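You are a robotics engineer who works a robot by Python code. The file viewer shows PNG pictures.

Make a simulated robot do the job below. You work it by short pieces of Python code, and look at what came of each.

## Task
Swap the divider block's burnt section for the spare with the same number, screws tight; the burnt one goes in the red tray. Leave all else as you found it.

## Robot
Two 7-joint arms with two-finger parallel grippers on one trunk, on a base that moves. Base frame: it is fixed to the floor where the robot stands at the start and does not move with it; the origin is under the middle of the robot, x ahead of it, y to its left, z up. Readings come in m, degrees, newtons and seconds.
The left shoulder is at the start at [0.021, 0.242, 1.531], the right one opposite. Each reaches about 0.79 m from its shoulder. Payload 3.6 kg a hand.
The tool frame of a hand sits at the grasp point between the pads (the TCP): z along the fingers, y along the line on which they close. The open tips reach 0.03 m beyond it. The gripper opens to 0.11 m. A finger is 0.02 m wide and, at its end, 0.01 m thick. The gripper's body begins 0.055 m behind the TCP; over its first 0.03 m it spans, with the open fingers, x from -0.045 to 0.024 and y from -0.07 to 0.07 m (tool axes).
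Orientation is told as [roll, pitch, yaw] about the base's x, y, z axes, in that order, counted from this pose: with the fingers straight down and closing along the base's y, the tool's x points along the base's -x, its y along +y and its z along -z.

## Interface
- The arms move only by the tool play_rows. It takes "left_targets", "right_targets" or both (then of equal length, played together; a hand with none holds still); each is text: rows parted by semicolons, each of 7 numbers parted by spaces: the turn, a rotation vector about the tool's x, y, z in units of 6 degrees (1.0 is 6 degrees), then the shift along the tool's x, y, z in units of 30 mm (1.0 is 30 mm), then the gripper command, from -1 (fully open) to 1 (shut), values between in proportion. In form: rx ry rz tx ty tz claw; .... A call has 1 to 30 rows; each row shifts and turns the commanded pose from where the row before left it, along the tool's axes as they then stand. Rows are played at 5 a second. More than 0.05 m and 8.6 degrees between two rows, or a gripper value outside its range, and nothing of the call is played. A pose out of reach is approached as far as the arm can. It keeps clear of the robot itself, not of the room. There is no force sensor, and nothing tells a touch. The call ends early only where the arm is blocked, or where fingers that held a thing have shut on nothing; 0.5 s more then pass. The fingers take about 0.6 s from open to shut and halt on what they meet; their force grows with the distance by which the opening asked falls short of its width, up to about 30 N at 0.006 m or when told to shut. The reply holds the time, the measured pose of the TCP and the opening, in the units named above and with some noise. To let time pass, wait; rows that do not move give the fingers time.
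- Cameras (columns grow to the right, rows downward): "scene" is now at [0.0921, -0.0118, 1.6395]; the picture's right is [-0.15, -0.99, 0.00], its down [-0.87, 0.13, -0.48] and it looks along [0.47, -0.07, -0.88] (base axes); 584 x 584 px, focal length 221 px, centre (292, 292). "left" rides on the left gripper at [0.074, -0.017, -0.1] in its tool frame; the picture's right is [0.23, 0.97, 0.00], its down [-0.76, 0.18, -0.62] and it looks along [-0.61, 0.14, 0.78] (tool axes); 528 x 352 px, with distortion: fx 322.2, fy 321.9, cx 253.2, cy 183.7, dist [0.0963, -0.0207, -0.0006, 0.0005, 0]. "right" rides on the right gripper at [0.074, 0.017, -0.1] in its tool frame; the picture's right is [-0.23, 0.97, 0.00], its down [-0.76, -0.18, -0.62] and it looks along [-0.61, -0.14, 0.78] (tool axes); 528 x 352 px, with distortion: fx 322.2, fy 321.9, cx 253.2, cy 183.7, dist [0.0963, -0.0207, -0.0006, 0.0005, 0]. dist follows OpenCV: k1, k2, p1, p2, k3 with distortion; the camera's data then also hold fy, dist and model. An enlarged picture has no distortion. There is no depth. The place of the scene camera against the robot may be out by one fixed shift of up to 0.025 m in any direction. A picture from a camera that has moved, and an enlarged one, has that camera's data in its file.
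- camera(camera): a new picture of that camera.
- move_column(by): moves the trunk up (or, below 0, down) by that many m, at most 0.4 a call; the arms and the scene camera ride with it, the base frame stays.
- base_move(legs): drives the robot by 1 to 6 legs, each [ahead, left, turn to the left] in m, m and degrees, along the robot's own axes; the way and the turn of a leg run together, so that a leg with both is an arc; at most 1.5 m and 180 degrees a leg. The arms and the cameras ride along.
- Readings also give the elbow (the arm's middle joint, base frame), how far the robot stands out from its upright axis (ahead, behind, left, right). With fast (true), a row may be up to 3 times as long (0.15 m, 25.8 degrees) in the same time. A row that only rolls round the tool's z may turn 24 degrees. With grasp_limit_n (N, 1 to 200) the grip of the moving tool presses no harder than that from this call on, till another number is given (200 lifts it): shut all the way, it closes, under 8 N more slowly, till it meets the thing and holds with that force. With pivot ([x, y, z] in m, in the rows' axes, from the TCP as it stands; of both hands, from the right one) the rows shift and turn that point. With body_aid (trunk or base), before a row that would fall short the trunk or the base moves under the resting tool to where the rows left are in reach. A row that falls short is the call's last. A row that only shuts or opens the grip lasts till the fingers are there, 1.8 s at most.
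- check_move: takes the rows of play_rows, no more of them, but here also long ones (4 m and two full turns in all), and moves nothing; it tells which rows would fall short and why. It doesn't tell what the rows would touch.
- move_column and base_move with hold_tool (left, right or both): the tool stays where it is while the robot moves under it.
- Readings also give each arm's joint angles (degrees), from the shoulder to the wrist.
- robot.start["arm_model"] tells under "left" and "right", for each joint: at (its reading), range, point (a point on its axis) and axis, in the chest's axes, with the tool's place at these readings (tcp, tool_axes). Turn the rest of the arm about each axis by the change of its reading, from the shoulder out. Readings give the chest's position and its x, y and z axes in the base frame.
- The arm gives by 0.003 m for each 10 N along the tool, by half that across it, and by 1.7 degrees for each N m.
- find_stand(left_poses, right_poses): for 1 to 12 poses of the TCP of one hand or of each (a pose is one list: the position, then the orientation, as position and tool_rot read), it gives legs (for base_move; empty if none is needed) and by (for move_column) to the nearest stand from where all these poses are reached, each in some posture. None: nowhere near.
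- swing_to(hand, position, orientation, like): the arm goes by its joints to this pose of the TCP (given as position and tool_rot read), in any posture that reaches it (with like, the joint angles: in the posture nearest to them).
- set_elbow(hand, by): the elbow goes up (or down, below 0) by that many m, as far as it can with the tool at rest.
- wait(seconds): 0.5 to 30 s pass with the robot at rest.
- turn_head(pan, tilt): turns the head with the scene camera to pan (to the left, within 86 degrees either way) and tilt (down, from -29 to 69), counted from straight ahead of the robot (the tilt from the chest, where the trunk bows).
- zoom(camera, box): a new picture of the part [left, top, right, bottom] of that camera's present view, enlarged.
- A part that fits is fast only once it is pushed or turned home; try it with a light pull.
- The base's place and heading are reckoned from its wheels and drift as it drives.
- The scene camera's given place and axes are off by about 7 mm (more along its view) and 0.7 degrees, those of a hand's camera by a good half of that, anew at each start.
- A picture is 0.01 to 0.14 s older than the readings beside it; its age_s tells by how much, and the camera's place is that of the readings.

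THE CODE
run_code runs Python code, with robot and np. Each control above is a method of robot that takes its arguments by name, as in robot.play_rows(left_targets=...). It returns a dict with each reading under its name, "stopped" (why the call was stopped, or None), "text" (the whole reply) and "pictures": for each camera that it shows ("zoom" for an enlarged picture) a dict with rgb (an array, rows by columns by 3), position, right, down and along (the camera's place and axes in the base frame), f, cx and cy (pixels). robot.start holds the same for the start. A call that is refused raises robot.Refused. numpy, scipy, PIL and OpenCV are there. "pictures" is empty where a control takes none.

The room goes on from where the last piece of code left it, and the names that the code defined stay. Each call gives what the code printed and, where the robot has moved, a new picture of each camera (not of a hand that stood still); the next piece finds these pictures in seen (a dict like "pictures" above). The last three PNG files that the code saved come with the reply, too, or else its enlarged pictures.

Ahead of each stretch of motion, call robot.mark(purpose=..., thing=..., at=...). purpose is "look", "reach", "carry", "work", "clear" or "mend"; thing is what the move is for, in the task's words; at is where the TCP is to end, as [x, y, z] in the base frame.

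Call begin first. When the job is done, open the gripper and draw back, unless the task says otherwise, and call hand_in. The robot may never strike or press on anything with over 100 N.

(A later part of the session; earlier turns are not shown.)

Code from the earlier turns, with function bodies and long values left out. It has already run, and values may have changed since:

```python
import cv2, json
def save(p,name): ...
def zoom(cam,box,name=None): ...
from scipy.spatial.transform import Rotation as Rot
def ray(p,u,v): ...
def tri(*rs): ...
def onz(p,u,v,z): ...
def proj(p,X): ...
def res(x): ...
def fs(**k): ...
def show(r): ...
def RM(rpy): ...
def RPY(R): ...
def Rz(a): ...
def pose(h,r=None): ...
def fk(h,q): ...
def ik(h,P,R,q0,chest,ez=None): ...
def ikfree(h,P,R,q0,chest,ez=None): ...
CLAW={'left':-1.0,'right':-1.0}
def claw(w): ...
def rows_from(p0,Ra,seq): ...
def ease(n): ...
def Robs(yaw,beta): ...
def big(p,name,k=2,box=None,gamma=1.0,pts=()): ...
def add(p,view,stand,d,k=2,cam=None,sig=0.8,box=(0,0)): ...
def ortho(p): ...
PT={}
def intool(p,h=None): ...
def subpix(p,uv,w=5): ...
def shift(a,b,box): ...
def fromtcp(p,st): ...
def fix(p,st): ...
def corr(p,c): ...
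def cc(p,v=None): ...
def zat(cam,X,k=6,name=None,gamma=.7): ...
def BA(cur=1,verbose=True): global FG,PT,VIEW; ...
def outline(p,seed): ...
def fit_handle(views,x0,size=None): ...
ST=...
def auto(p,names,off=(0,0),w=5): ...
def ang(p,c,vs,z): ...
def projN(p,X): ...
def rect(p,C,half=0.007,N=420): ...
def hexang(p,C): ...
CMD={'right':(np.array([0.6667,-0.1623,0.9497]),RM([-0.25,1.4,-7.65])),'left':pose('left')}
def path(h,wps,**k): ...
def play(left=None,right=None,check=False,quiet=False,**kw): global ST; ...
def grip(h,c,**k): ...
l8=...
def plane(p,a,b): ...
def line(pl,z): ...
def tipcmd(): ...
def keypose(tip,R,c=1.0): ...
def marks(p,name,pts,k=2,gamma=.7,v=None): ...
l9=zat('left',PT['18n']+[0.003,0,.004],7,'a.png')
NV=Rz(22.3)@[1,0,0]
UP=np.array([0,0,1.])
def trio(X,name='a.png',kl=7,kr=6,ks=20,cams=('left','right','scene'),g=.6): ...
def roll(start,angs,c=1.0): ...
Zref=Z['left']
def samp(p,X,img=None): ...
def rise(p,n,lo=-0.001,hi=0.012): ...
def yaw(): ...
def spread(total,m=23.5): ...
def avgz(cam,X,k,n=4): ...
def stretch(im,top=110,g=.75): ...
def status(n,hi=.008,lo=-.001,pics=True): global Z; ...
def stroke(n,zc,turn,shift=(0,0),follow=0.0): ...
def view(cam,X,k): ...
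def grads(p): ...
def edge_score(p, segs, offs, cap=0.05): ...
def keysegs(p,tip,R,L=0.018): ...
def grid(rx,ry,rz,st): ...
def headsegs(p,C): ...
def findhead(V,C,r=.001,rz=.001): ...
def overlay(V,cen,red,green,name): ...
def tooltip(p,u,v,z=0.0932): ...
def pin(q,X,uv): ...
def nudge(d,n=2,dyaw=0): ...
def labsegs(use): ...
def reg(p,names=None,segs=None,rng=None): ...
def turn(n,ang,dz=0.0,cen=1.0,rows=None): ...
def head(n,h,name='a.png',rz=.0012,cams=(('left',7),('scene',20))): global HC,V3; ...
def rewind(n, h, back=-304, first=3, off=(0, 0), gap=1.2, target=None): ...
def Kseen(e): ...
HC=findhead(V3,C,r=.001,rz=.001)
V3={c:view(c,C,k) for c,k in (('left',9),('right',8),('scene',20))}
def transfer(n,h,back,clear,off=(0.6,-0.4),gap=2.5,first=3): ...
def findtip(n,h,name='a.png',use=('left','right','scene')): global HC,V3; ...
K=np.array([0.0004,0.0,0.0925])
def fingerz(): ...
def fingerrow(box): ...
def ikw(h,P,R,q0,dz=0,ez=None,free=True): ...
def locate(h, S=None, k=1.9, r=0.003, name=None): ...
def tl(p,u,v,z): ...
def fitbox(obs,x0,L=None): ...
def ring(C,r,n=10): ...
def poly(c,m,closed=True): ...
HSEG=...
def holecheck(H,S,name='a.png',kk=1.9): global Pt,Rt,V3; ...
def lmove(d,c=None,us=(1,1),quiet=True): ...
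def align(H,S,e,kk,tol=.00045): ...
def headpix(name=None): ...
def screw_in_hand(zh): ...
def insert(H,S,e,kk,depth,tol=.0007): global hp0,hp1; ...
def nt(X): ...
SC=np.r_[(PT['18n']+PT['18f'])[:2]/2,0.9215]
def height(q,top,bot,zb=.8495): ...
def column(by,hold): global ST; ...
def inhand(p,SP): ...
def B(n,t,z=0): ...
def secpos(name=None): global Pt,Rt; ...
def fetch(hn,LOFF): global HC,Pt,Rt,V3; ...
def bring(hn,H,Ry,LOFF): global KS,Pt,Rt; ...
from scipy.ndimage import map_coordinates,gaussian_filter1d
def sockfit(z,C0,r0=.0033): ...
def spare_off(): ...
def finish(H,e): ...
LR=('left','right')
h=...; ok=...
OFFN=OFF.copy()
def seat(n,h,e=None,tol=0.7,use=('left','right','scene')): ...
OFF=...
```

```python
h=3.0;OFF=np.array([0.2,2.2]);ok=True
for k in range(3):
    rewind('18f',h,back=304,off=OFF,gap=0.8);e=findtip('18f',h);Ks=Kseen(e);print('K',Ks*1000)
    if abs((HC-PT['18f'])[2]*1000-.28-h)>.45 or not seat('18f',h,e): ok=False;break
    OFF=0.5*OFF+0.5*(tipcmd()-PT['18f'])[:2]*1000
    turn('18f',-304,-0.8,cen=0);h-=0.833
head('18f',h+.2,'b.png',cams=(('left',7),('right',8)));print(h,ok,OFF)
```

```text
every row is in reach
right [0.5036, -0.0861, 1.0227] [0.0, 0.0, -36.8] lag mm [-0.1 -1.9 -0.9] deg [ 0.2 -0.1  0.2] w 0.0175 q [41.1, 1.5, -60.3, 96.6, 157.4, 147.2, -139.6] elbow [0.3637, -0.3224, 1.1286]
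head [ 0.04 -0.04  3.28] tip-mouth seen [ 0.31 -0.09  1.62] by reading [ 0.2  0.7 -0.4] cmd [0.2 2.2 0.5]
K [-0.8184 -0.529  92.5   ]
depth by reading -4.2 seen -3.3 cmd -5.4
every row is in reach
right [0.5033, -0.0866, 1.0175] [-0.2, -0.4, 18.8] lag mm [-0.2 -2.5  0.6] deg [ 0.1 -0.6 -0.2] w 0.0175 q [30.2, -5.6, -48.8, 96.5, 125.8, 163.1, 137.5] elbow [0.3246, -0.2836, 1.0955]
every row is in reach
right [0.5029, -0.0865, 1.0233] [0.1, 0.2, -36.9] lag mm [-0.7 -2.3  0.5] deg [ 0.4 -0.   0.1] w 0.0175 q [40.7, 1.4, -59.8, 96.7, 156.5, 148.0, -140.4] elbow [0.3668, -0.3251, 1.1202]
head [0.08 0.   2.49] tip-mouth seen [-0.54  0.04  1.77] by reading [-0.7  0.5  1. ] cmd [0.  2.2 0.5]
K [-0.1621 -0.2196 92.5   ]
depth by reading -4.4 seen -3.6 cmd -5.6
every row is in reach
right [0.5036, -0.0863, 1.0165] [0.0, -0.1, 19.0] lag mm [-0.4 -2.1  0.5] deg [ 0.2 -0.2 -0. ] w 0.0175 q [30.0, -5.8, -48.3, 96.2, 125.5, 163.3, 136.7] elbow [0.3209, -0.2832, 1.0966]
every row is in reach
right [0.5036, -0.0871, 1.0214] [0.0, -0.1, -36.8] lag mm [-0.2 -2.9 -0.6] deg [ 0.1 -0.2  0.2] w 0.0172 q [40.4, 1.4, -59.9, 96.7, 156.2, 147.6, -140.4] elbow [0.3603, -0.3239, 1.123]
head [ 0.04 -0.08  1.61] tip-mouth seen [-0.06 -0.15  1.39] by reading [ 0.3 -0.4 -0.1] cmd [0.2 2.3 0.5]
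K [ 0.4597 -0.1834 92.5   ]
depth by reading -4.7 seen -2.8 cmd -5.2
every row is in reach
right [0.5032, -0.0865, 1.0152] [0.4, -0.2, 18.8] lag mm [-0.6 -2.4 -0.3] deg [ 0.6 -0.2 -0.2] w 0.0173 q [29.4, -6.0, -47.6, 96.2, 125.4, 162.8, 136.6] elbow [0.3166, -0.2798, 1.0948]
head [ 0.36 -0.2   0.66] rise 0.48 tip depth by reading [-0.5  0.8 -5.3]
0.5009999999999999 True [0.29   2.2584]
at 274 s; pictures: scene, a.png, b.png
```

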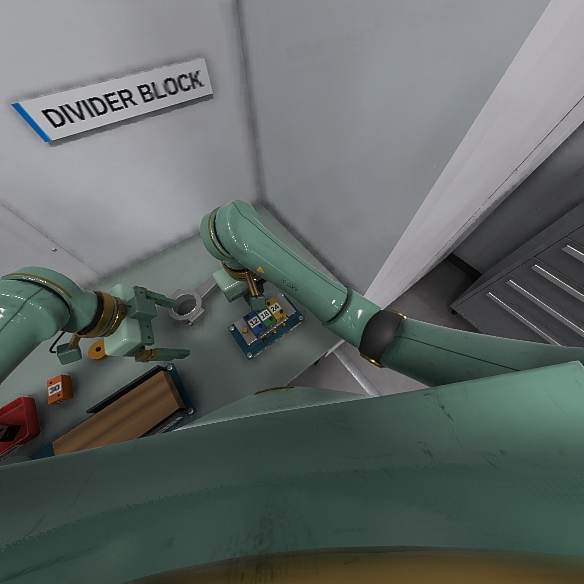

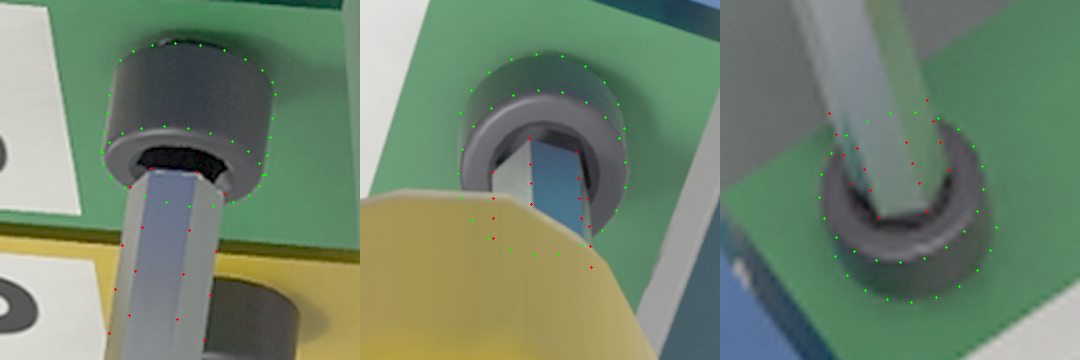

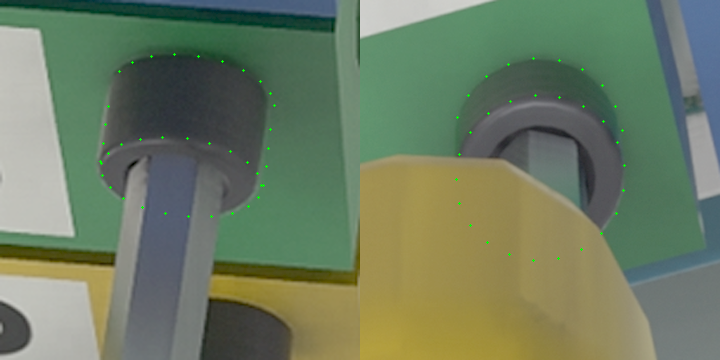

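```python
def handle_yaw():
    # turn of the key's handle in the grip, from its two long outlines in the right camera
    z=zoom('right',[180,100,340,207]);z['cam']='right';q=intool(z);im=z['rgb'].astype(float);m=(im[...,0]>1.02*im[...,1])&(im[...,2]<0.45*im[...,0])&(im[...,0]>25)
    n,lab=cv2.connectedComponents(m.astype(np.uint8));m=lab==lab[120,245];A=[]
    for side in (0,-1):
        P=[]
        for v in range(60,240,4):
            u=np.nonzero(m[v])[0]
            if len(u): o,d=ray(q,u[side]+.5,v+.5);P.append(o+d*(-.017-o[2])/d[2])
        P=np.array(P);i,j=np.triu_indices(len(P),10);A.append(np.degrees(np.median((P[i,1]-P[j,1])/(P[i,0]-P[j,0]))))
    return np.round(A,1)
def feel(tot):
    P,R=pose('right');lag=Rot.from_matrix(R@CMD['right'][1].T).as_rotvec(degrees=True);hy=handle_yaw()
    print('turned',tot,'yaw',round(yaw(),1),'lag',lag.round(1),'dz',round((P-CMD['right'][0])[2]*1000,1),'w',ST['right_grip_width'],'handle',hy,'q7',ST['right_joint angles'][6]);return lag[2],ST['right_grip_width'],hy
def step(a,n=2): return play(right=roll(CMD['right'],[-a/n]*n),quiet=True)
rewind('18f',h,back=304,off=OFF,gap=0.6);e=findtip('18f',h)
if seat('18f',h,e):
    l0,w0,hy0=feel(0);turn('18f',-130,-0.3,cen=0);tot=130;l,w,hy=feel(tot)
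    while tot<290 and l<0.8 and w<w0+.0007 and abs(np.mean(hy-hy0))<1.5:
        if not step(12): break
        tot+=12;l,w,hy=feel(tot)
    head('18f',.2,'b.png',cams=(('left',7),('right',8)))
```

```text
every row is in reach
right [0.5018, -0.0865, 1.0214] [0.1, 0.0, -36.9] lag mm [-2.  -2.4  0.5] deg [ 0.3 -0.2  0.1] w 0.0173 q [39.9, 1.0, -59.3, 96.6, 155.1, 148.1, -141.3] elbow [0.3589, -0.3266, 1.1213]
head [0.16 0.04 0.74] tip-mouth seen [0.68 0.41 1.41] by reading [-1.6  0.3  0.8] cmd [0.1 2.2 0.4]
head [ 0.2  -0.04  0.7 ] tip-mouth seen [ 0.49 -0.08  1.65] by reading [-1.6  0.4  0.8] cmd [-0.4  2.  -0.5]
depth by reading -5.1 seen -3.7 cmd -6.5
turned 0 yaw -37.0 lag [ 0.1 -0.2 -0.1] dz 1.4 w 0.0173 handle [ 1.  -0.6] q7 -141.1
every row is in reach
right [0.5019, -0.0867, 1.0151] [-0.1, 0.1, -166.9] lag mm [-1.2 -2.3  1.3] deg [ 0.3 -0.2  0.1] w 0.0173 q [30.2, -5.5, -48.8, 96.1, 127.4, 161.8, -35.5] elbow [0.3206, -0.2855, 1.0976]
turned 130 yaw -167.0 lag [ 0.3 -0.2  0.1] dz 1.3 w 0.0173 handle [ 0.  -0.2] q7 -35.5
turned 142 yaw -179.0 lag [ 0.1  0.1 -0.2] dz 1.2 w 0.0173 handle [-4.8 -0.2] q7 -24.0
head [ 0.2  -0.2   0.24] rise 0.1 tip depth by reading [-0.7  0.2 -5.1]
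at 283 s; pictures: scene, right, a.png, b.png
```

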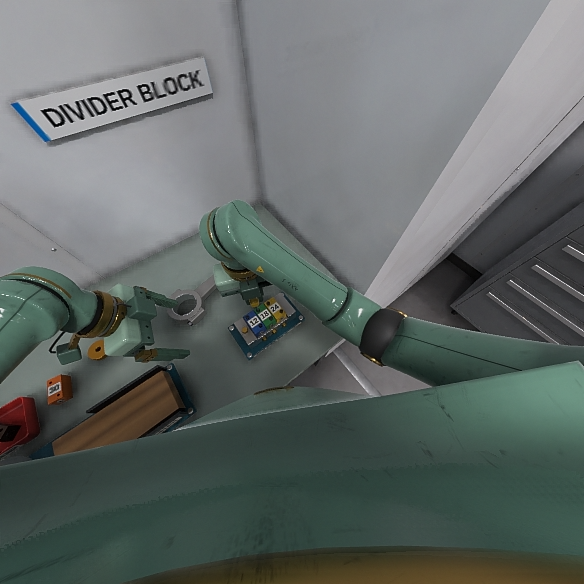

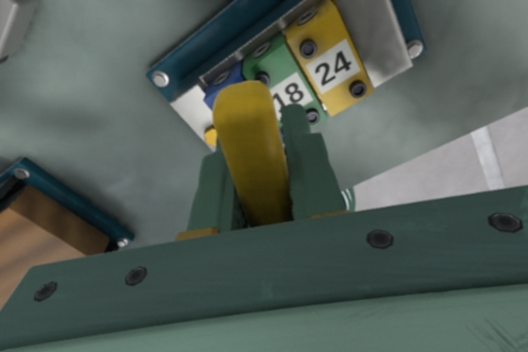

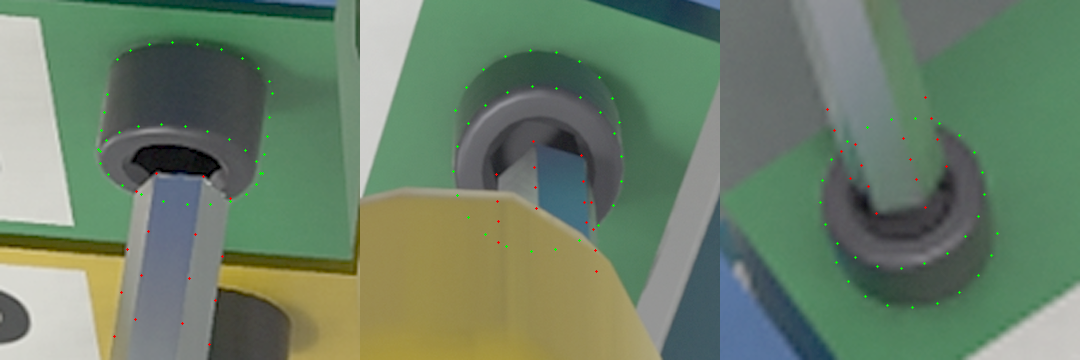

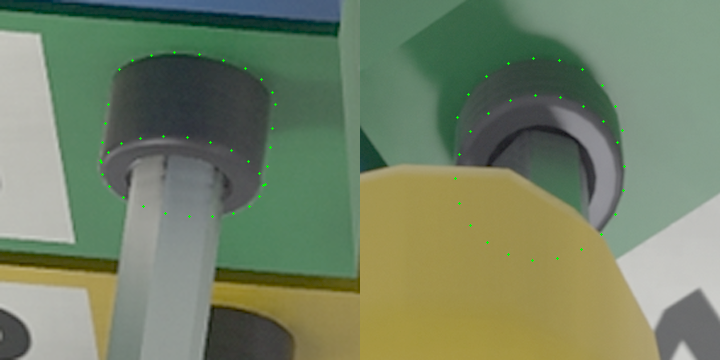

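```python
def tighten(tot,maxtot):
    l,w=0,w0
    while tot<maxtot and l<0.8 and w<w0+.0007:
        a=12 if l<0.4 else 6
        if not step(a): break
        tot+=a;l,w,hy=feel(tot)
    return tot
tot=tighten(tot,290)
head('18f',.2,'b.png',cams=(('left',7),('right',8)))
```

```text
turned 154 yaw 169.0 lag [ 0.5 -0.4  0.3] dz 1.4 w 0.0173 handle [ 0.2 -0.3] q7 -12.5
turned 166 yaw 157.0 lag [ 0.4 -0.3 -0.2] dz 1.3 w 0.0173 handle [ 0.2 -0.5] q7 -1.0
turned 178 yaw 145.0 lag [ 0.3 -0.5  0.1] dz 1.3 w 0.0173 handle [ 0.  -0.5] q7 11.4
turned 190 yaw 133.0 lag [ 0.3 -0.2  0.4] dz 2.4 w 0.0173 handle [-0.1 -0.4] q7 22.9
turned 202 yaw 121.0 lag [ 0.3 -0.5  0.2] dz 2.4 w 0.0174 handle [-0.3 -0.7] q7 35.8
turned 214 yaw 109.0 lag [ 0.5 -0.3  0.3] dz 2.4 w 0.0174 handle [-0.5 -1. ] q7 47.7
turned 226 yaw 97.0 lag [ 0.1 -0.1  0.6] dz 2.4 w 0.0174 handle [-0.5 -1.5] q7 59.8
turned 232 yaw 91.0 lag [ 0.3 -0.3  0.8] dz 2.4 w 0.0174 handle [-0.6 -1.4] q7 65.7
turned 238 yaw 85.0 lag [ 0.3 -0.5  0.5] dz 2.4 w 0.0174 handle [-0.7 -1.4] q7 72.0
turned 244 yaw 79.0 lag [ 0.5 -0.4  1. ] dz 2.4 w 0.0174 handle [-0.6 -1.7] q7 77.4
head [ 0.24 -0.16  0.2 ] rise -0.1 tip depth by reading [-1.9 -0.6 -3.8]
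at 290 s; pictures: scene, right, b.png
```

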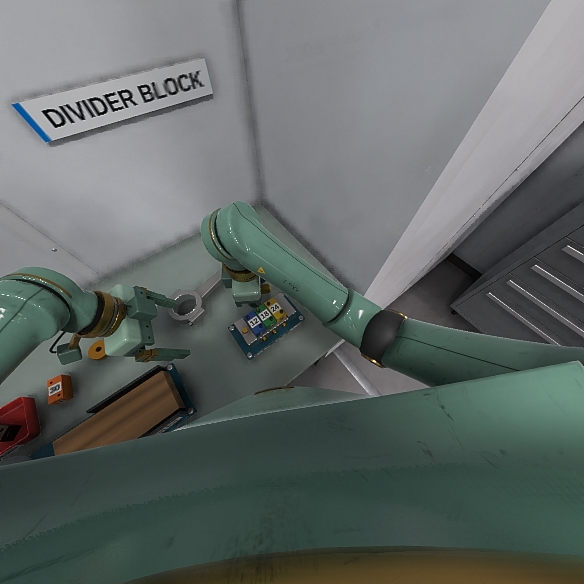

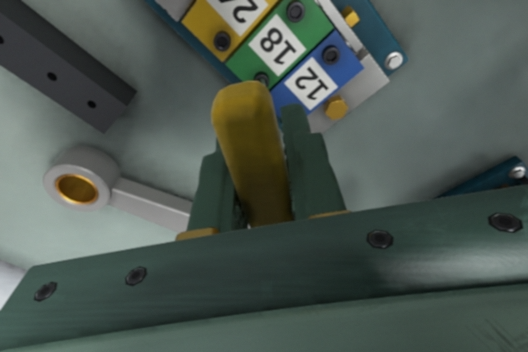

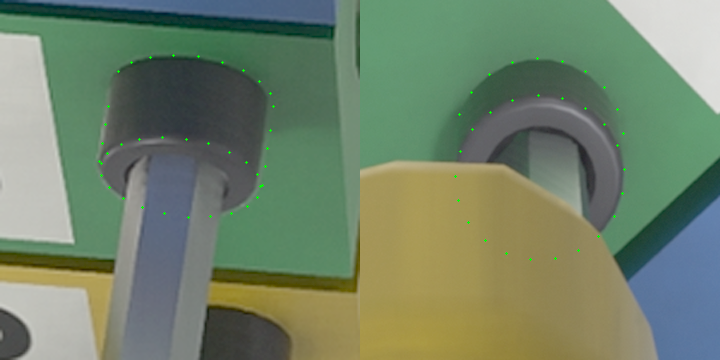

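```python
SS=labsegs(['12','24'])
def hprof(p,n,h0=0):
    q=reg(p,segs=SS);C=PT[n];d=q['position']-C;a=np.arctan2(d[1],d[0])+np.radians(np.linspace(-55,55,61));out=[]
    for r,z0,sgn in ((.0049,-.0002,1),(.0049,-.0058,-1)):
        h=np.arange(-.001,.001,.00001)+h0*1e-3;g=samp(q,np.stack([C[0]+r*np.cos(a)+0*h[:,None],C[1]+r*np.sin(a)+0*h[:,None],C[2]+z0+h[:,None]+0*a],-1)).mean(1)
        dg=gaussian_filter1d(g,8,order=1)*sgn;out.append(round(h[20+np.argmax(dg[20:-20])]*1000,2))
    return out
cur=avgz('left',PT['18f']-NV*.012,6)
for nme,p in (('l8',l8),('l9',l9),('after40',Zref),('now',cur),('now4',avgz('left',PT['18n']+[0.012,0,.008],4))):
    print(nme,{n:[float(x) for x in hprof(p,n,.75 if (n=='18n' and nme[:3]=='now') else 0)] for n in ('18f','12f','24f','18n','12n','24n')})
big(cur,'a.png',2,gamma=.55)
```

```text
l8 {'18f': [0.15, 0.26], '12f': [0.63, 0.32], '24f': [0.48, 0.5], '18n': [0.66, 0.46], '12n': [0.64, 0.36], '24n': [0.63, 0.47]}
l9 {'18f': [0.79, 0.22], '12f': [0.79, -0.8], '24f': [0.79, 0.48], '18n': [0.75, 0.43], '12n': [0.65, 0.17], '24n': [0.67, 0.46]}
after40 {'18f': [0.78, 0.19], '12f': [0.62, -0.8], '24f': [0.71, 0.47], '18n': [0.75, 0.43], '12n': [0.64, 0.29], '24n': [0.67, 0.45]}
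now {'18f': [0.39, 0.22], '12f': [0.58, 0.29], '24f': [0.61, 0.5], '18n': [1.27, 0.93], '12n': [0.61, 0.34], '24n': [0.67, 0.44]}
now4 {'18f': [0.33, 0.23], '12f': [0.52, 0.33], '24f': [0.56, 0.5], '18n': [1.19, 0.92], '12n': [0.59, 0.37], '24n': [0.64, 0.46]}
at 290 s; pictures: a.png
```

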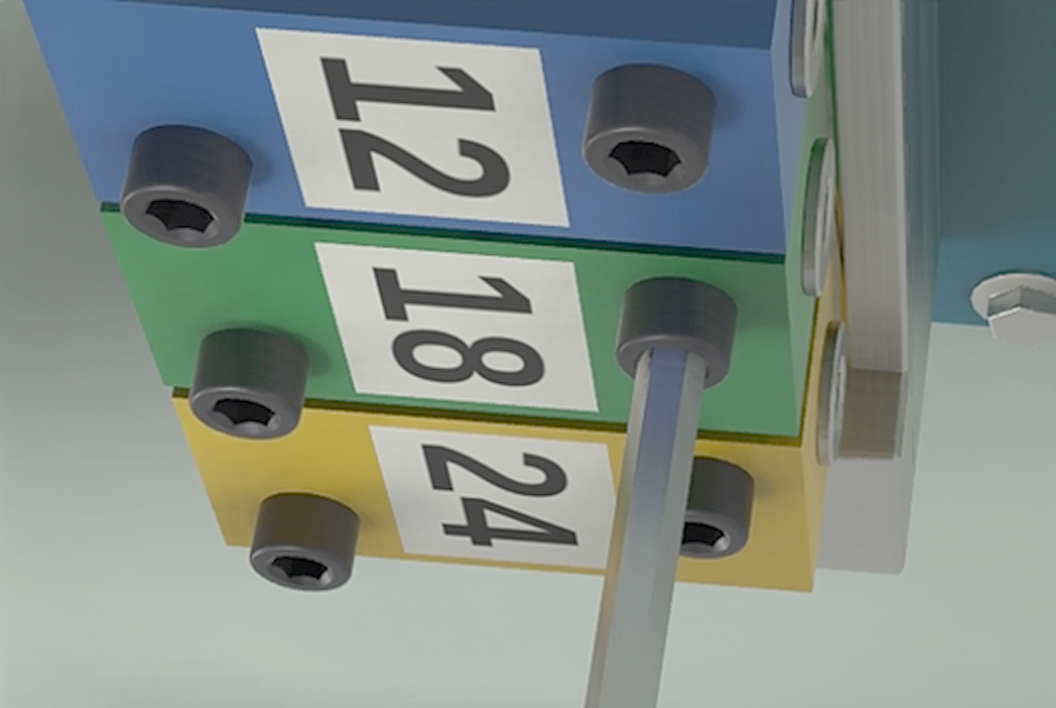

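```python
def firm(tot,maxtot):
    l,w=0,w0
    while tot<maxtot and l<1.6 and w<w0+.0007:
        if not step(7): break
        tot+=7;l,w,hy=feel(tot)
    return tot
tot=firm(tot,280)
a=avgz('right',PT['18f'],12);c=avgz('scene',PT['18f'],20);save(np.hstack([big(a,None,1,gamma=.5)[:340],big(c,None,2,box=(207,207,377,377),gamma=.5)]),'a.png')
```

```text
turned 251 yaw 72.0 lag [ 0.2 -0.2  1. ] dz 2.4 w 0.0174 handle [-0.8 -1.4] q7 83.3
turned 258 yaw 65.0 lag [ 0.2 -0.4  1.5] dz 2.3 w 0.0174 handle [-1.  -1.9] q7 91.1
turned 265 yaw 58.0 lag [ 0.3 -0.3  1.7] dz 2.3 w 0.0175 handle [-1.4 -2.5] q7 98.1
at 292 s; pictures: scene, right, a.png
```

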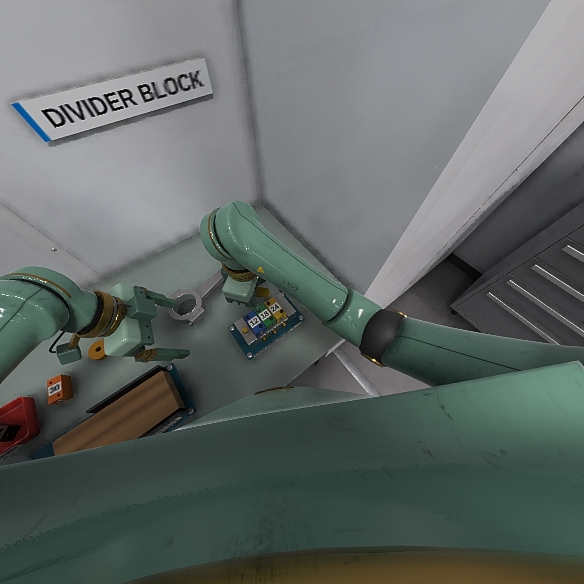

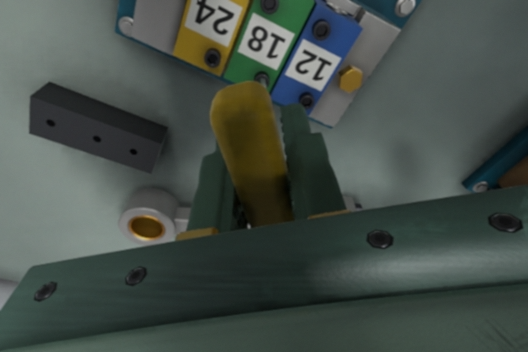

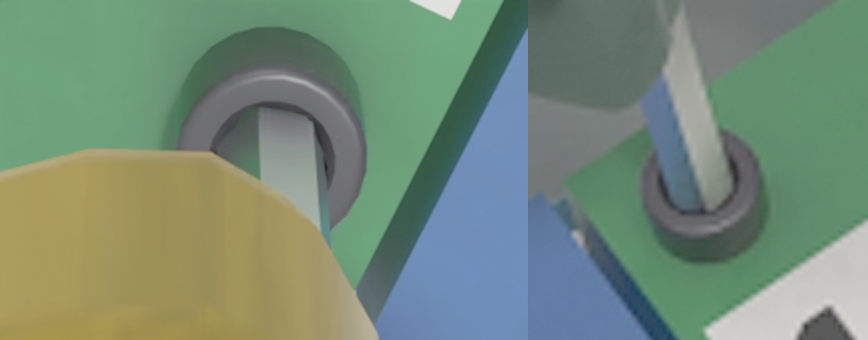

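```python
play(right=roll(CMD['right'],[5,4]),quiet=True);feel(256)
robot.mark(purpose='work',thing='near screw of the spare section',at=(PT['18n']+[0,0,.089]).tolist())
l,w,hy=feel(256)
if abs(l)<0.6 and transfer('18n',0.75,324.1-yaw(),7,off=OFFN,gap=1.0,first=0.5):
    e=findtip('18n',.75)
    pf=view('left',PT['18f'],8);ps=view('scene',PT['18f'],20);pr=view('right',PT['18f'],8);C=PT['18f']+UP*.0003
    save(stretch(np.hstack([rect(p,C,N=350) for p in (pf,ps,pr)]),110,.7),'b.png')
```

```text
turned 256 yaw 67.0 lag [ 0.4 -0.6 -0. ] dz 1.0 w 0.0174 handle [-0.4 -1.4] q7 93.1
turned 256 yaw 67.0 lag [ 0.4 -0.6 -0. ] dz 1.0 w 0.0174 handle [-0.5 -1.4] q7 93.1
every row is in reach
right [0.4735, -0.113, 1.0216] [0.1, -0.1, -36.3] lag mm [-0.3 -1.7  0.1] deg [ 0.2 -0.2 -0.4] w 0.0174 q [40.2, 8.8, -63.7, 106.7, 161.3, 147.2, -134.8] elbow [0.3526, -0.363, 1.1215]
head [ 0.28 -0.04  0.99] tip-mouth seen [ 0.64 -0.21  1.99] by reading [1.1 1.5 0.9] cmd [1.1 2.8 0.8]
at 297 s; pictures: scene, right, a.png, b.png
```

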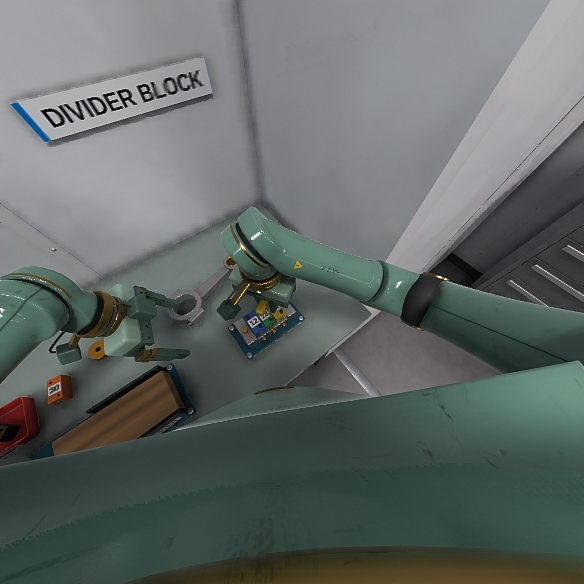

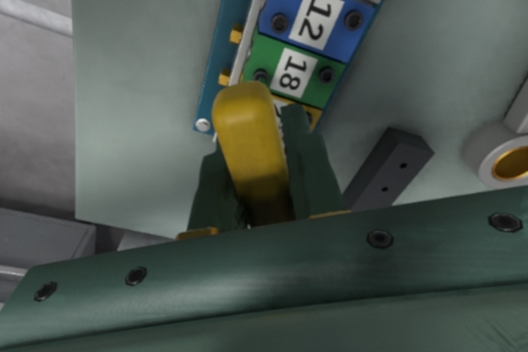

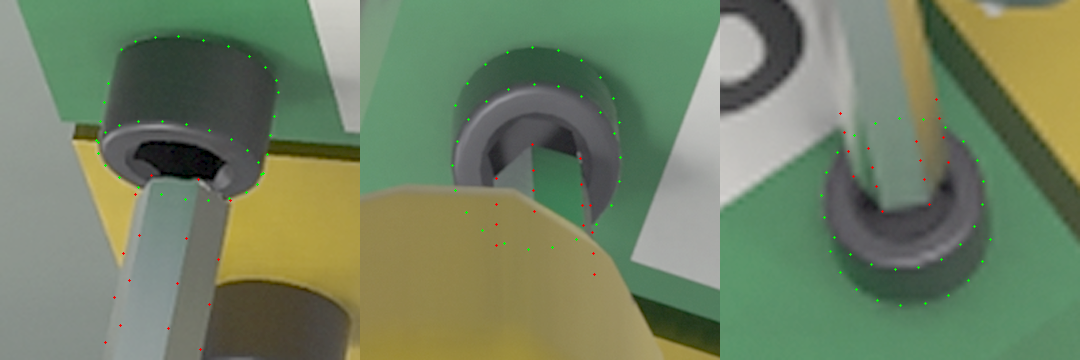

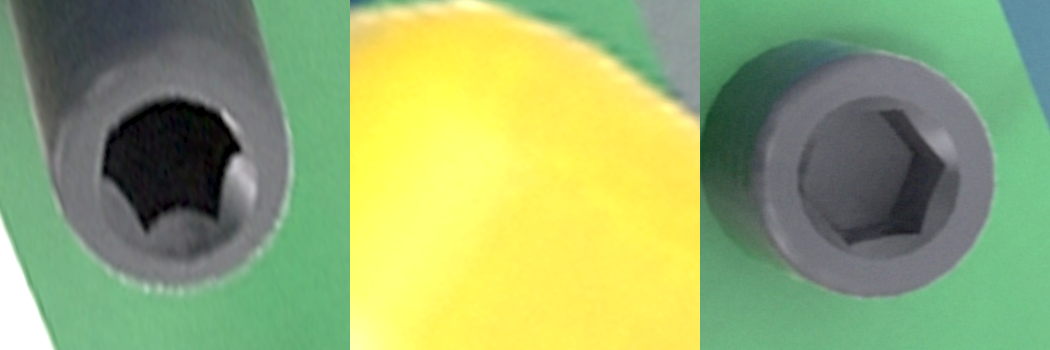

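```python
if seat('18n',.75,e):
    l0,w0,hy0=feel(0);turn('18n',-220,-0.3,cen=0,rows=[-12]+[-22]*7+[-16,-12,-10,-10]);tot=220;l,w,hy=feel(tot)
    while tot<300 and l<1.6 and w<w0+.0007:
        a=12 if l<.7 else 7
        if not step(a): break
        tot+=a;l,w,hy=feel(tot)
    head('18n',.3,'b.png',cams=(('left',7),('right',8),('scene',20)))
```

```text
depth by reading -5.2 seen -3.2 cmd -5.5
turned 0 yaw -35.9 lag [ 0.5 -0.1 -0.3] dz 0.3 w 0.0174 handle [ 1.1 -0.7] q7 -134.8
every row is in reach
right [0.473, -0.1136, 1.015] [0.1, -0.2, 104.0] lag mm [-0.4 -2.4  0.1] deg [ 0.4  0.  -0.1] w 0.0174 q [30.3, 3.4, -53.7, 106.2, 133.1, 164.7, 58.6] elbow [0.3198, -0.3319, 1.0915]
turned 220 yaw 104.1 lag [ 0.4  0.  -0.1] dz 0.1 w 0.0174 handle [-0.6 -1.5] q7 58.6
turned 232 yaw 92.1 lag [ 0.2 -0.1  0.4] dz 0.1 w 0.0174 handle [-0.4 -1. ] q7 69.5
turned 244 yaw 80.1 lag [ 0.5 -0.1  0.5] dz 0.1 w 0.0174 handle [-0.6 -0.4] q7 81.4
turned 256 yaw 68.1 lag [ 0.3 -0.1  0.7] dz 0.1 w 0.0174 handle [-1.1 -1.5] q7 93.6
turned 263 yaw 61.1 lag [ 0.2 -0.   0.9] dz 0.1 w 0.0174 handle [-7.8 -2.1] q7 100.4
turned 270 yaw 54.1 lag [ 0.4 -0.1  1.2] dz 0.1 w 0.0175 handle [-19.2  -2.1] q7 106.9
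turned 277 yaw 47.1 lag [ 0.3 -0.2  1.3] dz 0.1 w 0.0175 handle [-1.2 -2.2] q7 113.7
turned 284 yaw 40.1 lag [-0.  -0.2  1.5] dz 0.1 w 0.0175 handle [-17.8  -2.3] q7 121.3
turned 291 yaw 33.1 lag [-0.  -0.1  1.4] dz 1.2 w 0.0182 handle [-6.7 -4.8] q7 128.0
head [ 0.24 -0.08  0.46] rise 0.26 tip depth by reading [-0.2  0.1 -4.1]
at 307 s; pictures: scene, right, b.png
```

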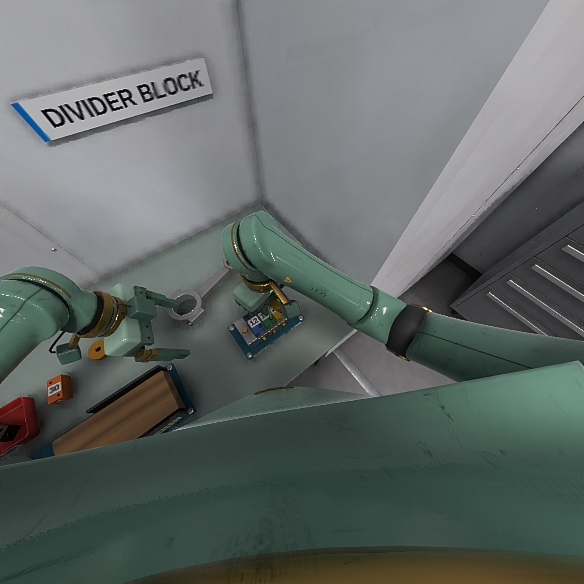

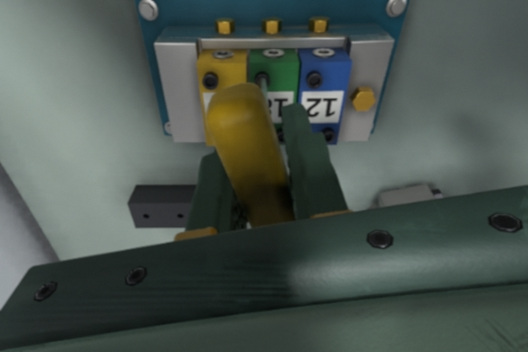

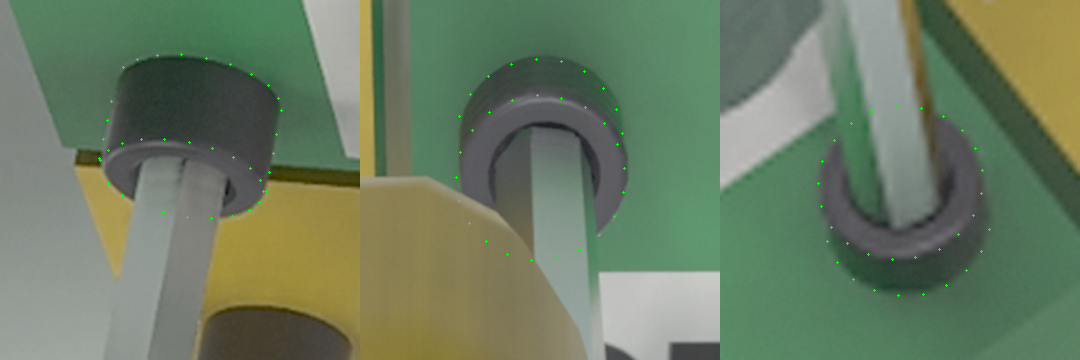

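```python
play(right=roll(CMD['right'],[6,6]),quiet=True);l,w,hy=feel(279)
def keycheck(H,name='a.png'):
    global V3,K
    P,R=pose('right');t=P+R@K;V3={}
    for c,k0,k in (('left',3.5,7),('right',1.8,8),('scene',9,20)):
        w=reg(zat(c,HSEG.mean((0,1)),k0),segs=HSEG);z=cc(zat(c,H+UP*.002,k));z['cx']+=w['reg'][0][0]*z['f']/w['f'];z['cy']+=w['reg'][0][1]*z['f']/w['f'];z['reg']=w['reg'];V3[c]=z
    for o in (grid(.0028,.0028,.0028,.0002),grid(.0002,.0002,.0002,.00005)):
        sc=0
        for c,L,w1,w2 in (('left',.018,1,2),('scene',.012,1,2),('right',.004,1,2)):
            a,b=keysegs(V3[c],t,R,L);sc=sc+w1*edge_score(V3[c],a,o)+w2*edge_score(V3[c],b,o)
        t=t+o[np.argmax(sc-0.15*(o**2).sum(1)/.001**2)]
    overlay(V3,(t+H)/2,lambda p:list(keysegs(p,t,R,.009)[0][:,1])+list(keysegs(p,t,R)[1].reshape(-1,3)),lambda p:np.array(ring(H,.0033,12))[:,0],name)
    print('tip-hole seen',((t-H)*1000).round(2),'by reading',((P+R@K-H)*1000).round(1));return t-H
if abs(l)<0.7:
    robot.mark(purpose='carry',thing='hex key',at=[0.6655,-0.1635,0.948])
    P,R=CMD['right'];Rk2=RM([-.2,.1,-6.5]);T=keypose(PT['h3']+[.0005,.0015,.005],Rk2)[0]
    sr=[(P+UP*.005,R,1.),(P+UP*.014,R,1.)]
    sr+=path('right',[(P+[.015,-.004,.026],None,None),([0.58,-0.143,1.035],RM([0,0,8]),None),(T+[-.008,0,.022],Rk2,None),(T,Rk2,None)],start=sr[-1][:2],step=.03,blend=.008)
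    if play(right=sr,check=True) and play(right=sr): e=keycheck(PT['h3'])
```

```text
turned 279 yaw 45.1 lag [ 0.5 -0.1 -0.4] dz 1.1 w 0.0173 handle [-0.9 -1.5] q7 120.6
every row is in reach
right [0.6675, -0.1663, 0.9751] [-0.1, -0.1, -6.7] lag mm [ 1.1 -4.5 -1.8] deg [ 0.1 -0.2 -0.2] w 0.0173 q [45.1, -18.4, -11.5, 50.4, 134.7, 118.3, 160.8] elbow [0.3886, -0.2394, 1.1669]
tip-hole seen [ 2.22 -2.93  4.63] by reading [ 1.9 -2.8  3.2]
at 310 s; pictures: scene, right, a.png
```

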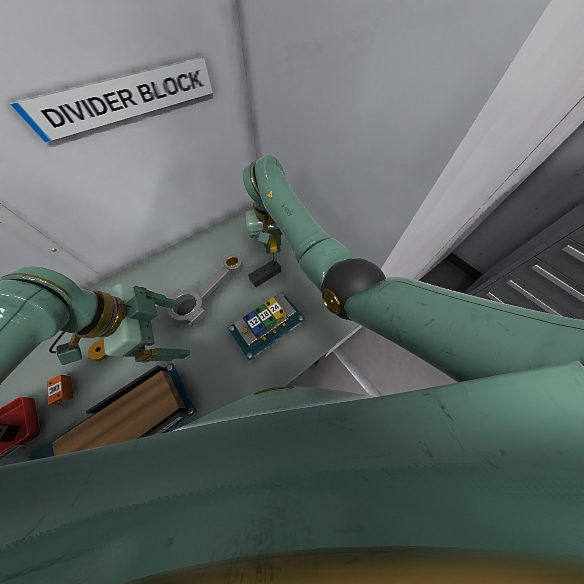

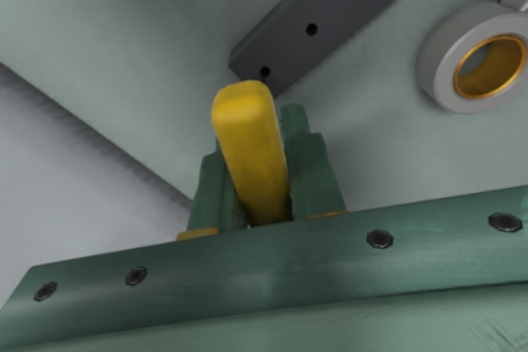

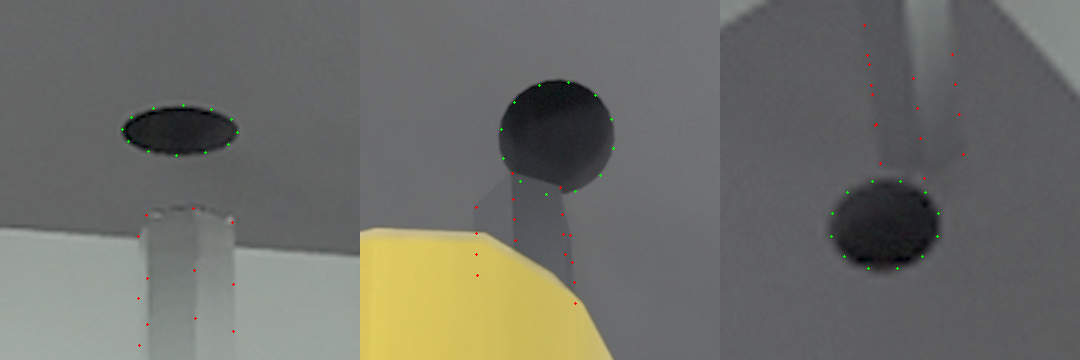

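```python
cur=avgz('left',PT['18n']+[0.012,0.01,.0],5);print({n:[float(x) for x in hprof(cur,n)] for n in ('18f','12f','24f','18n','12n','24n')})
ims=[]
for n in ('18n','18f'):
    for c,k in (('left',8),('scene',20)): ims.append(rect(view(c,PT[n],k),PT[n]+UP*.0003,N=260))
save(stretch(np.hstack(ims),110,.7),'b.png');sf=zat('scene',SC,11);save(np.hstack([big(cur,None,1,gamma=.7)[:350],big(sf,None,1,box=(40,100,560,450),gamma=.7)]),'a.png')
```

```text
{'18f': [0.38, 0.22], '12f': [0.56, 0.32], '24f': [0.58, 0.45], '18n': [0.64, 0.4], '12n': [0.63, 0.36], '24n': [0.58, 0.41]}
at 310 s; pictures: b.png, a.png
```

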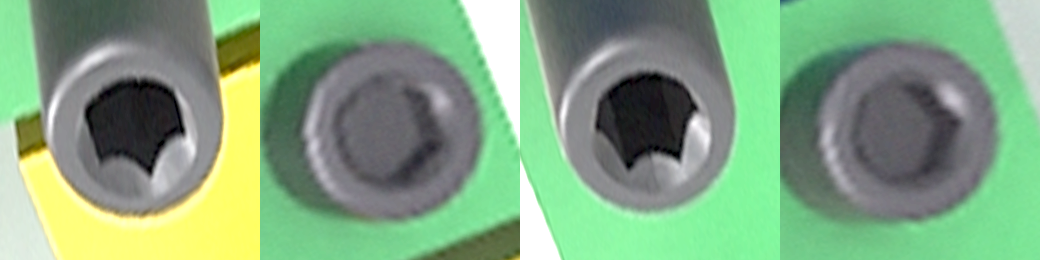

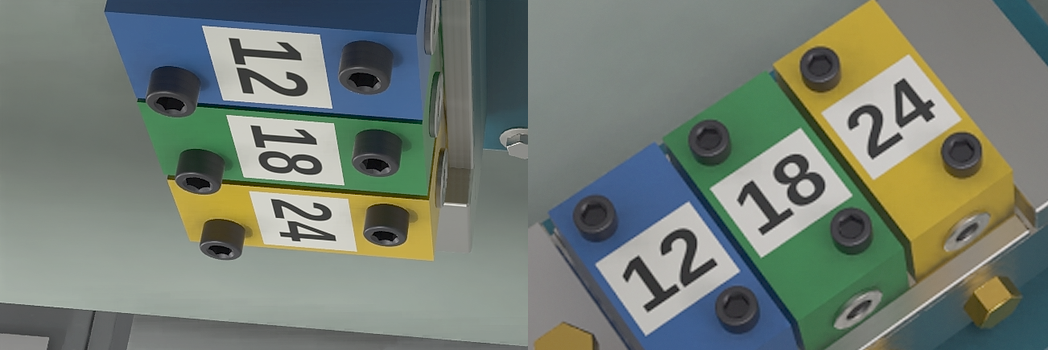

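```python
H=PT['h3']
for i in range(3):
    m=np.linalg.norm(e[:2])*1000
    if m<.9 and e[2]<.003: break
    nudge(np.r_[-e[:2]*(.9 if m>1.5 else .65),min(0,.0015-e[2])]*1000);e=keycheck(H)
if np.linalg.norm(e[:2])<.0009:
    nudge(np.r_[-e[:2]*.6,-e[2]-.006]*1000,3);P,R=pose('right');print('tip by reading',(P+R@K-H)*1000);Z=trio(H,'b.png',cams=('left','scene'))
```

```text
right [0.6651, -0.1617, 0.9742] [-0.1, -0.1, -6.6] lag mm [ 0.7 -2.5  0.5] deg [ 0.1 -0.2 -0.1] w 0.0173 q [44.5, -18.8, -11.7, 50.7, 134.3, 118.3, 161.1] elbow [0.3832, -0.2377, 1.1602]
tip-hole seen [-0.98  1.42  2.33] by reading [-0.5  1.8  2.3]
right [0.664, -0.1612, 0.9724] [-0.1, -0.1, -6.6] lag mm [-1.3 -0.7 -0.5] deg [ 0.1 -0.2 -0.1] w 0.0173 q [44.5, -18.7, -11.5, 50.6, 134.4, 118.1, 161.1] elbow [0.3813, -0.2384, 1.1628]
tip-hole seen [-0.68  0.22 -0.07] by reading [-1.6  2.3  0.5]
right [0.6649, -0.1637, 0.9682] [-0.1, -0.1, -6.6] lag mm [-0.8 -3.1  1.2] deg [ 0.1 -0.2 -0.1] w 0.0173 q [44.5, -19.0, -10.8, 49.4, 134.6, 116.3, 161.7] elbow [0.385, -0.2396, 1.164]
tip by reading [-0.6788 -0.2297 -3.6654]
at 314 s; pictures: scene, right, a.png, b.png
```

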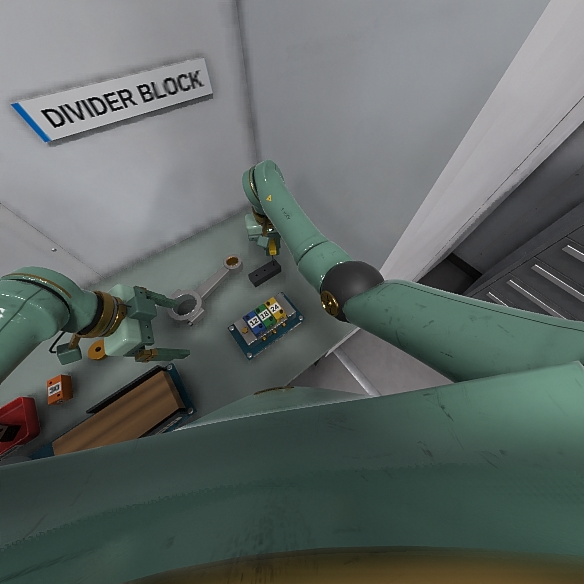

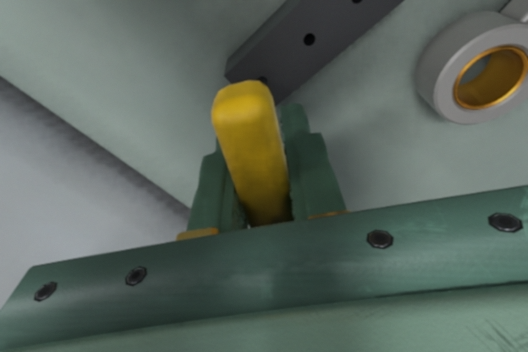

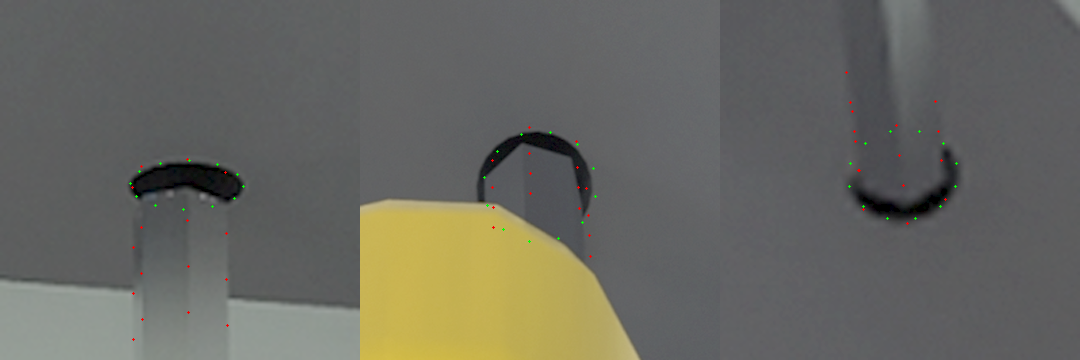

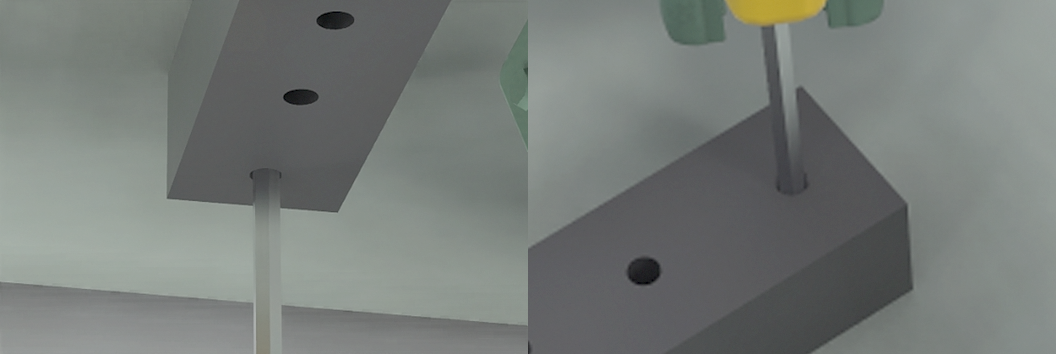

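```python
P,R=CMD['right'];play(right=[(P+[.0003*u,0,-.0205*u],R,1.) for u in (.2,.55,.85,1)])
P,R=CMD['right'];END=np.array([0.575,-0.2,1.075])
robot.mark(purpose='clear',thing='hex key',at=END.tolist())
sr=[(P,R,claw(.05))];CLAW['right']=claw(.05)
sr+=path('right',[(P+UP*.085,None,claw(.06)),(END,None,-1.)],step=.035,blend=.012)
if play(right=sr,check=True): play(right=sr)
a=zat('scene',(SC+PT['h2'])/2+UP*.02,4.5);b=zat('scene',(70,385),4);c=zat('left',(270,170),2)
save(np.hstack([big(a,None,1,gamma=.8),big(b,None,1,gamma=.8)]),'a.png');big(c,'b.png',2,gamma=.8)
```

```text
right [0.6664, -0.1636, 0.9475] [-0.1, 0.0, -6.6] lag mm [ 0.4 -3.   1. ] deg [ 0.1 -0.1 -0.1] w 0.0173 q [45.2, -19.8, -8.1, 44.0, 135.9, 109.6, 164.6] elbow [0.3855, -0.234, 1.1674]
every row is in reach
right [0.5726, -0.2043, 1.0741] [0.3, 0.0, -6.4] lag mm [-2.4 -4.3 -0.9] deg [ 0.5 -0.2  0.1] w 0.1102 q [45.2, 11.1, -44.2, 96.9, 146.8, 163.9, 159.0] elbow [0.378, -0.3842, 1.1465]
at 317 s; pictures: scene, right, a.png, b.png
```

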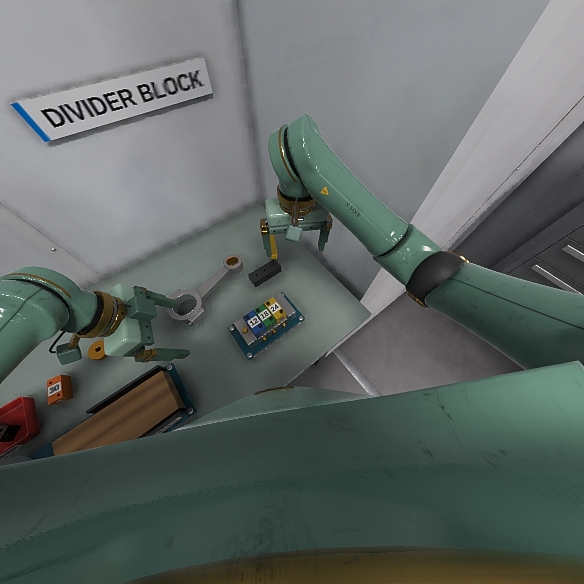

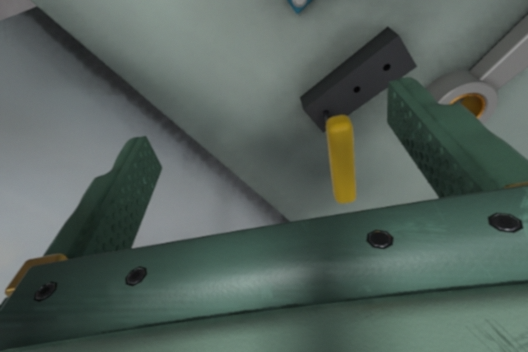

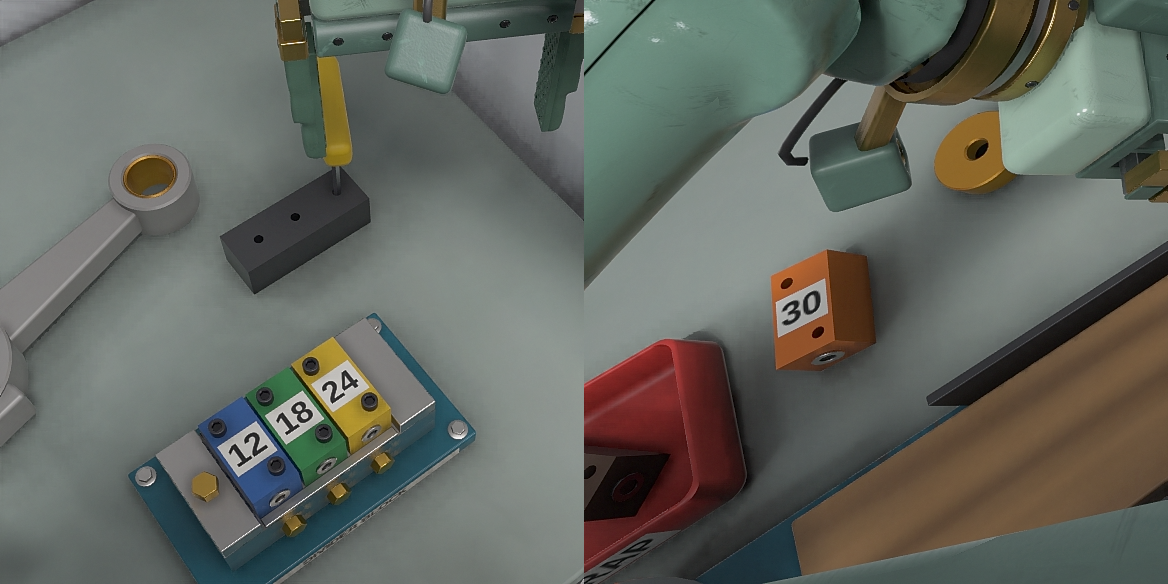

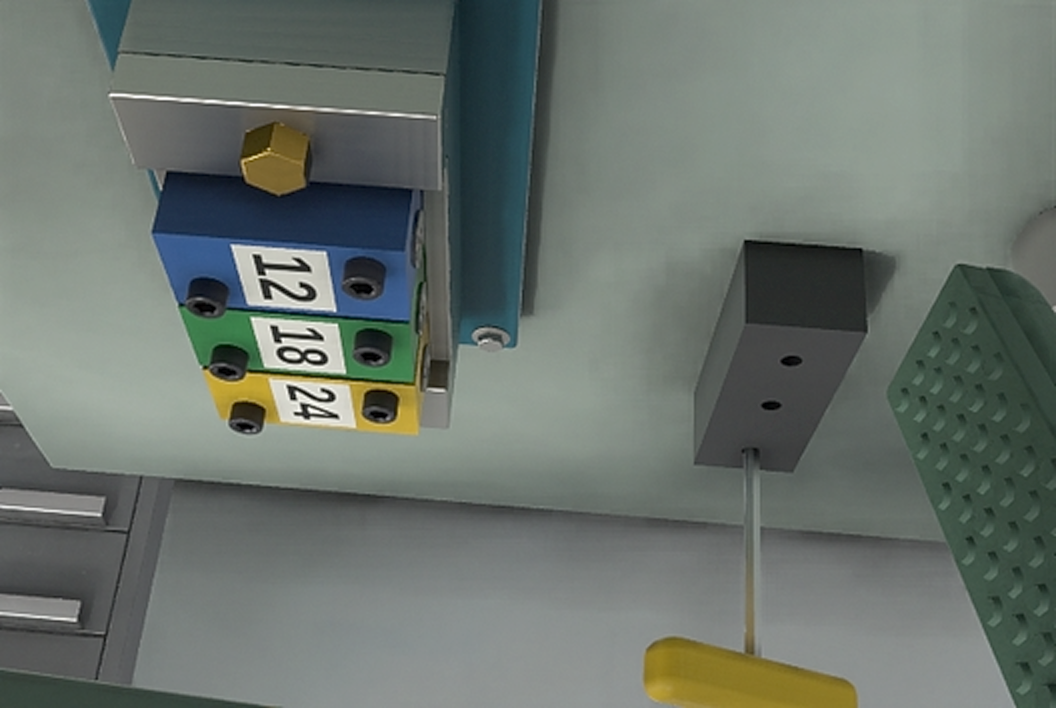

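Request:
hand_in()

```text
Handed in.
```

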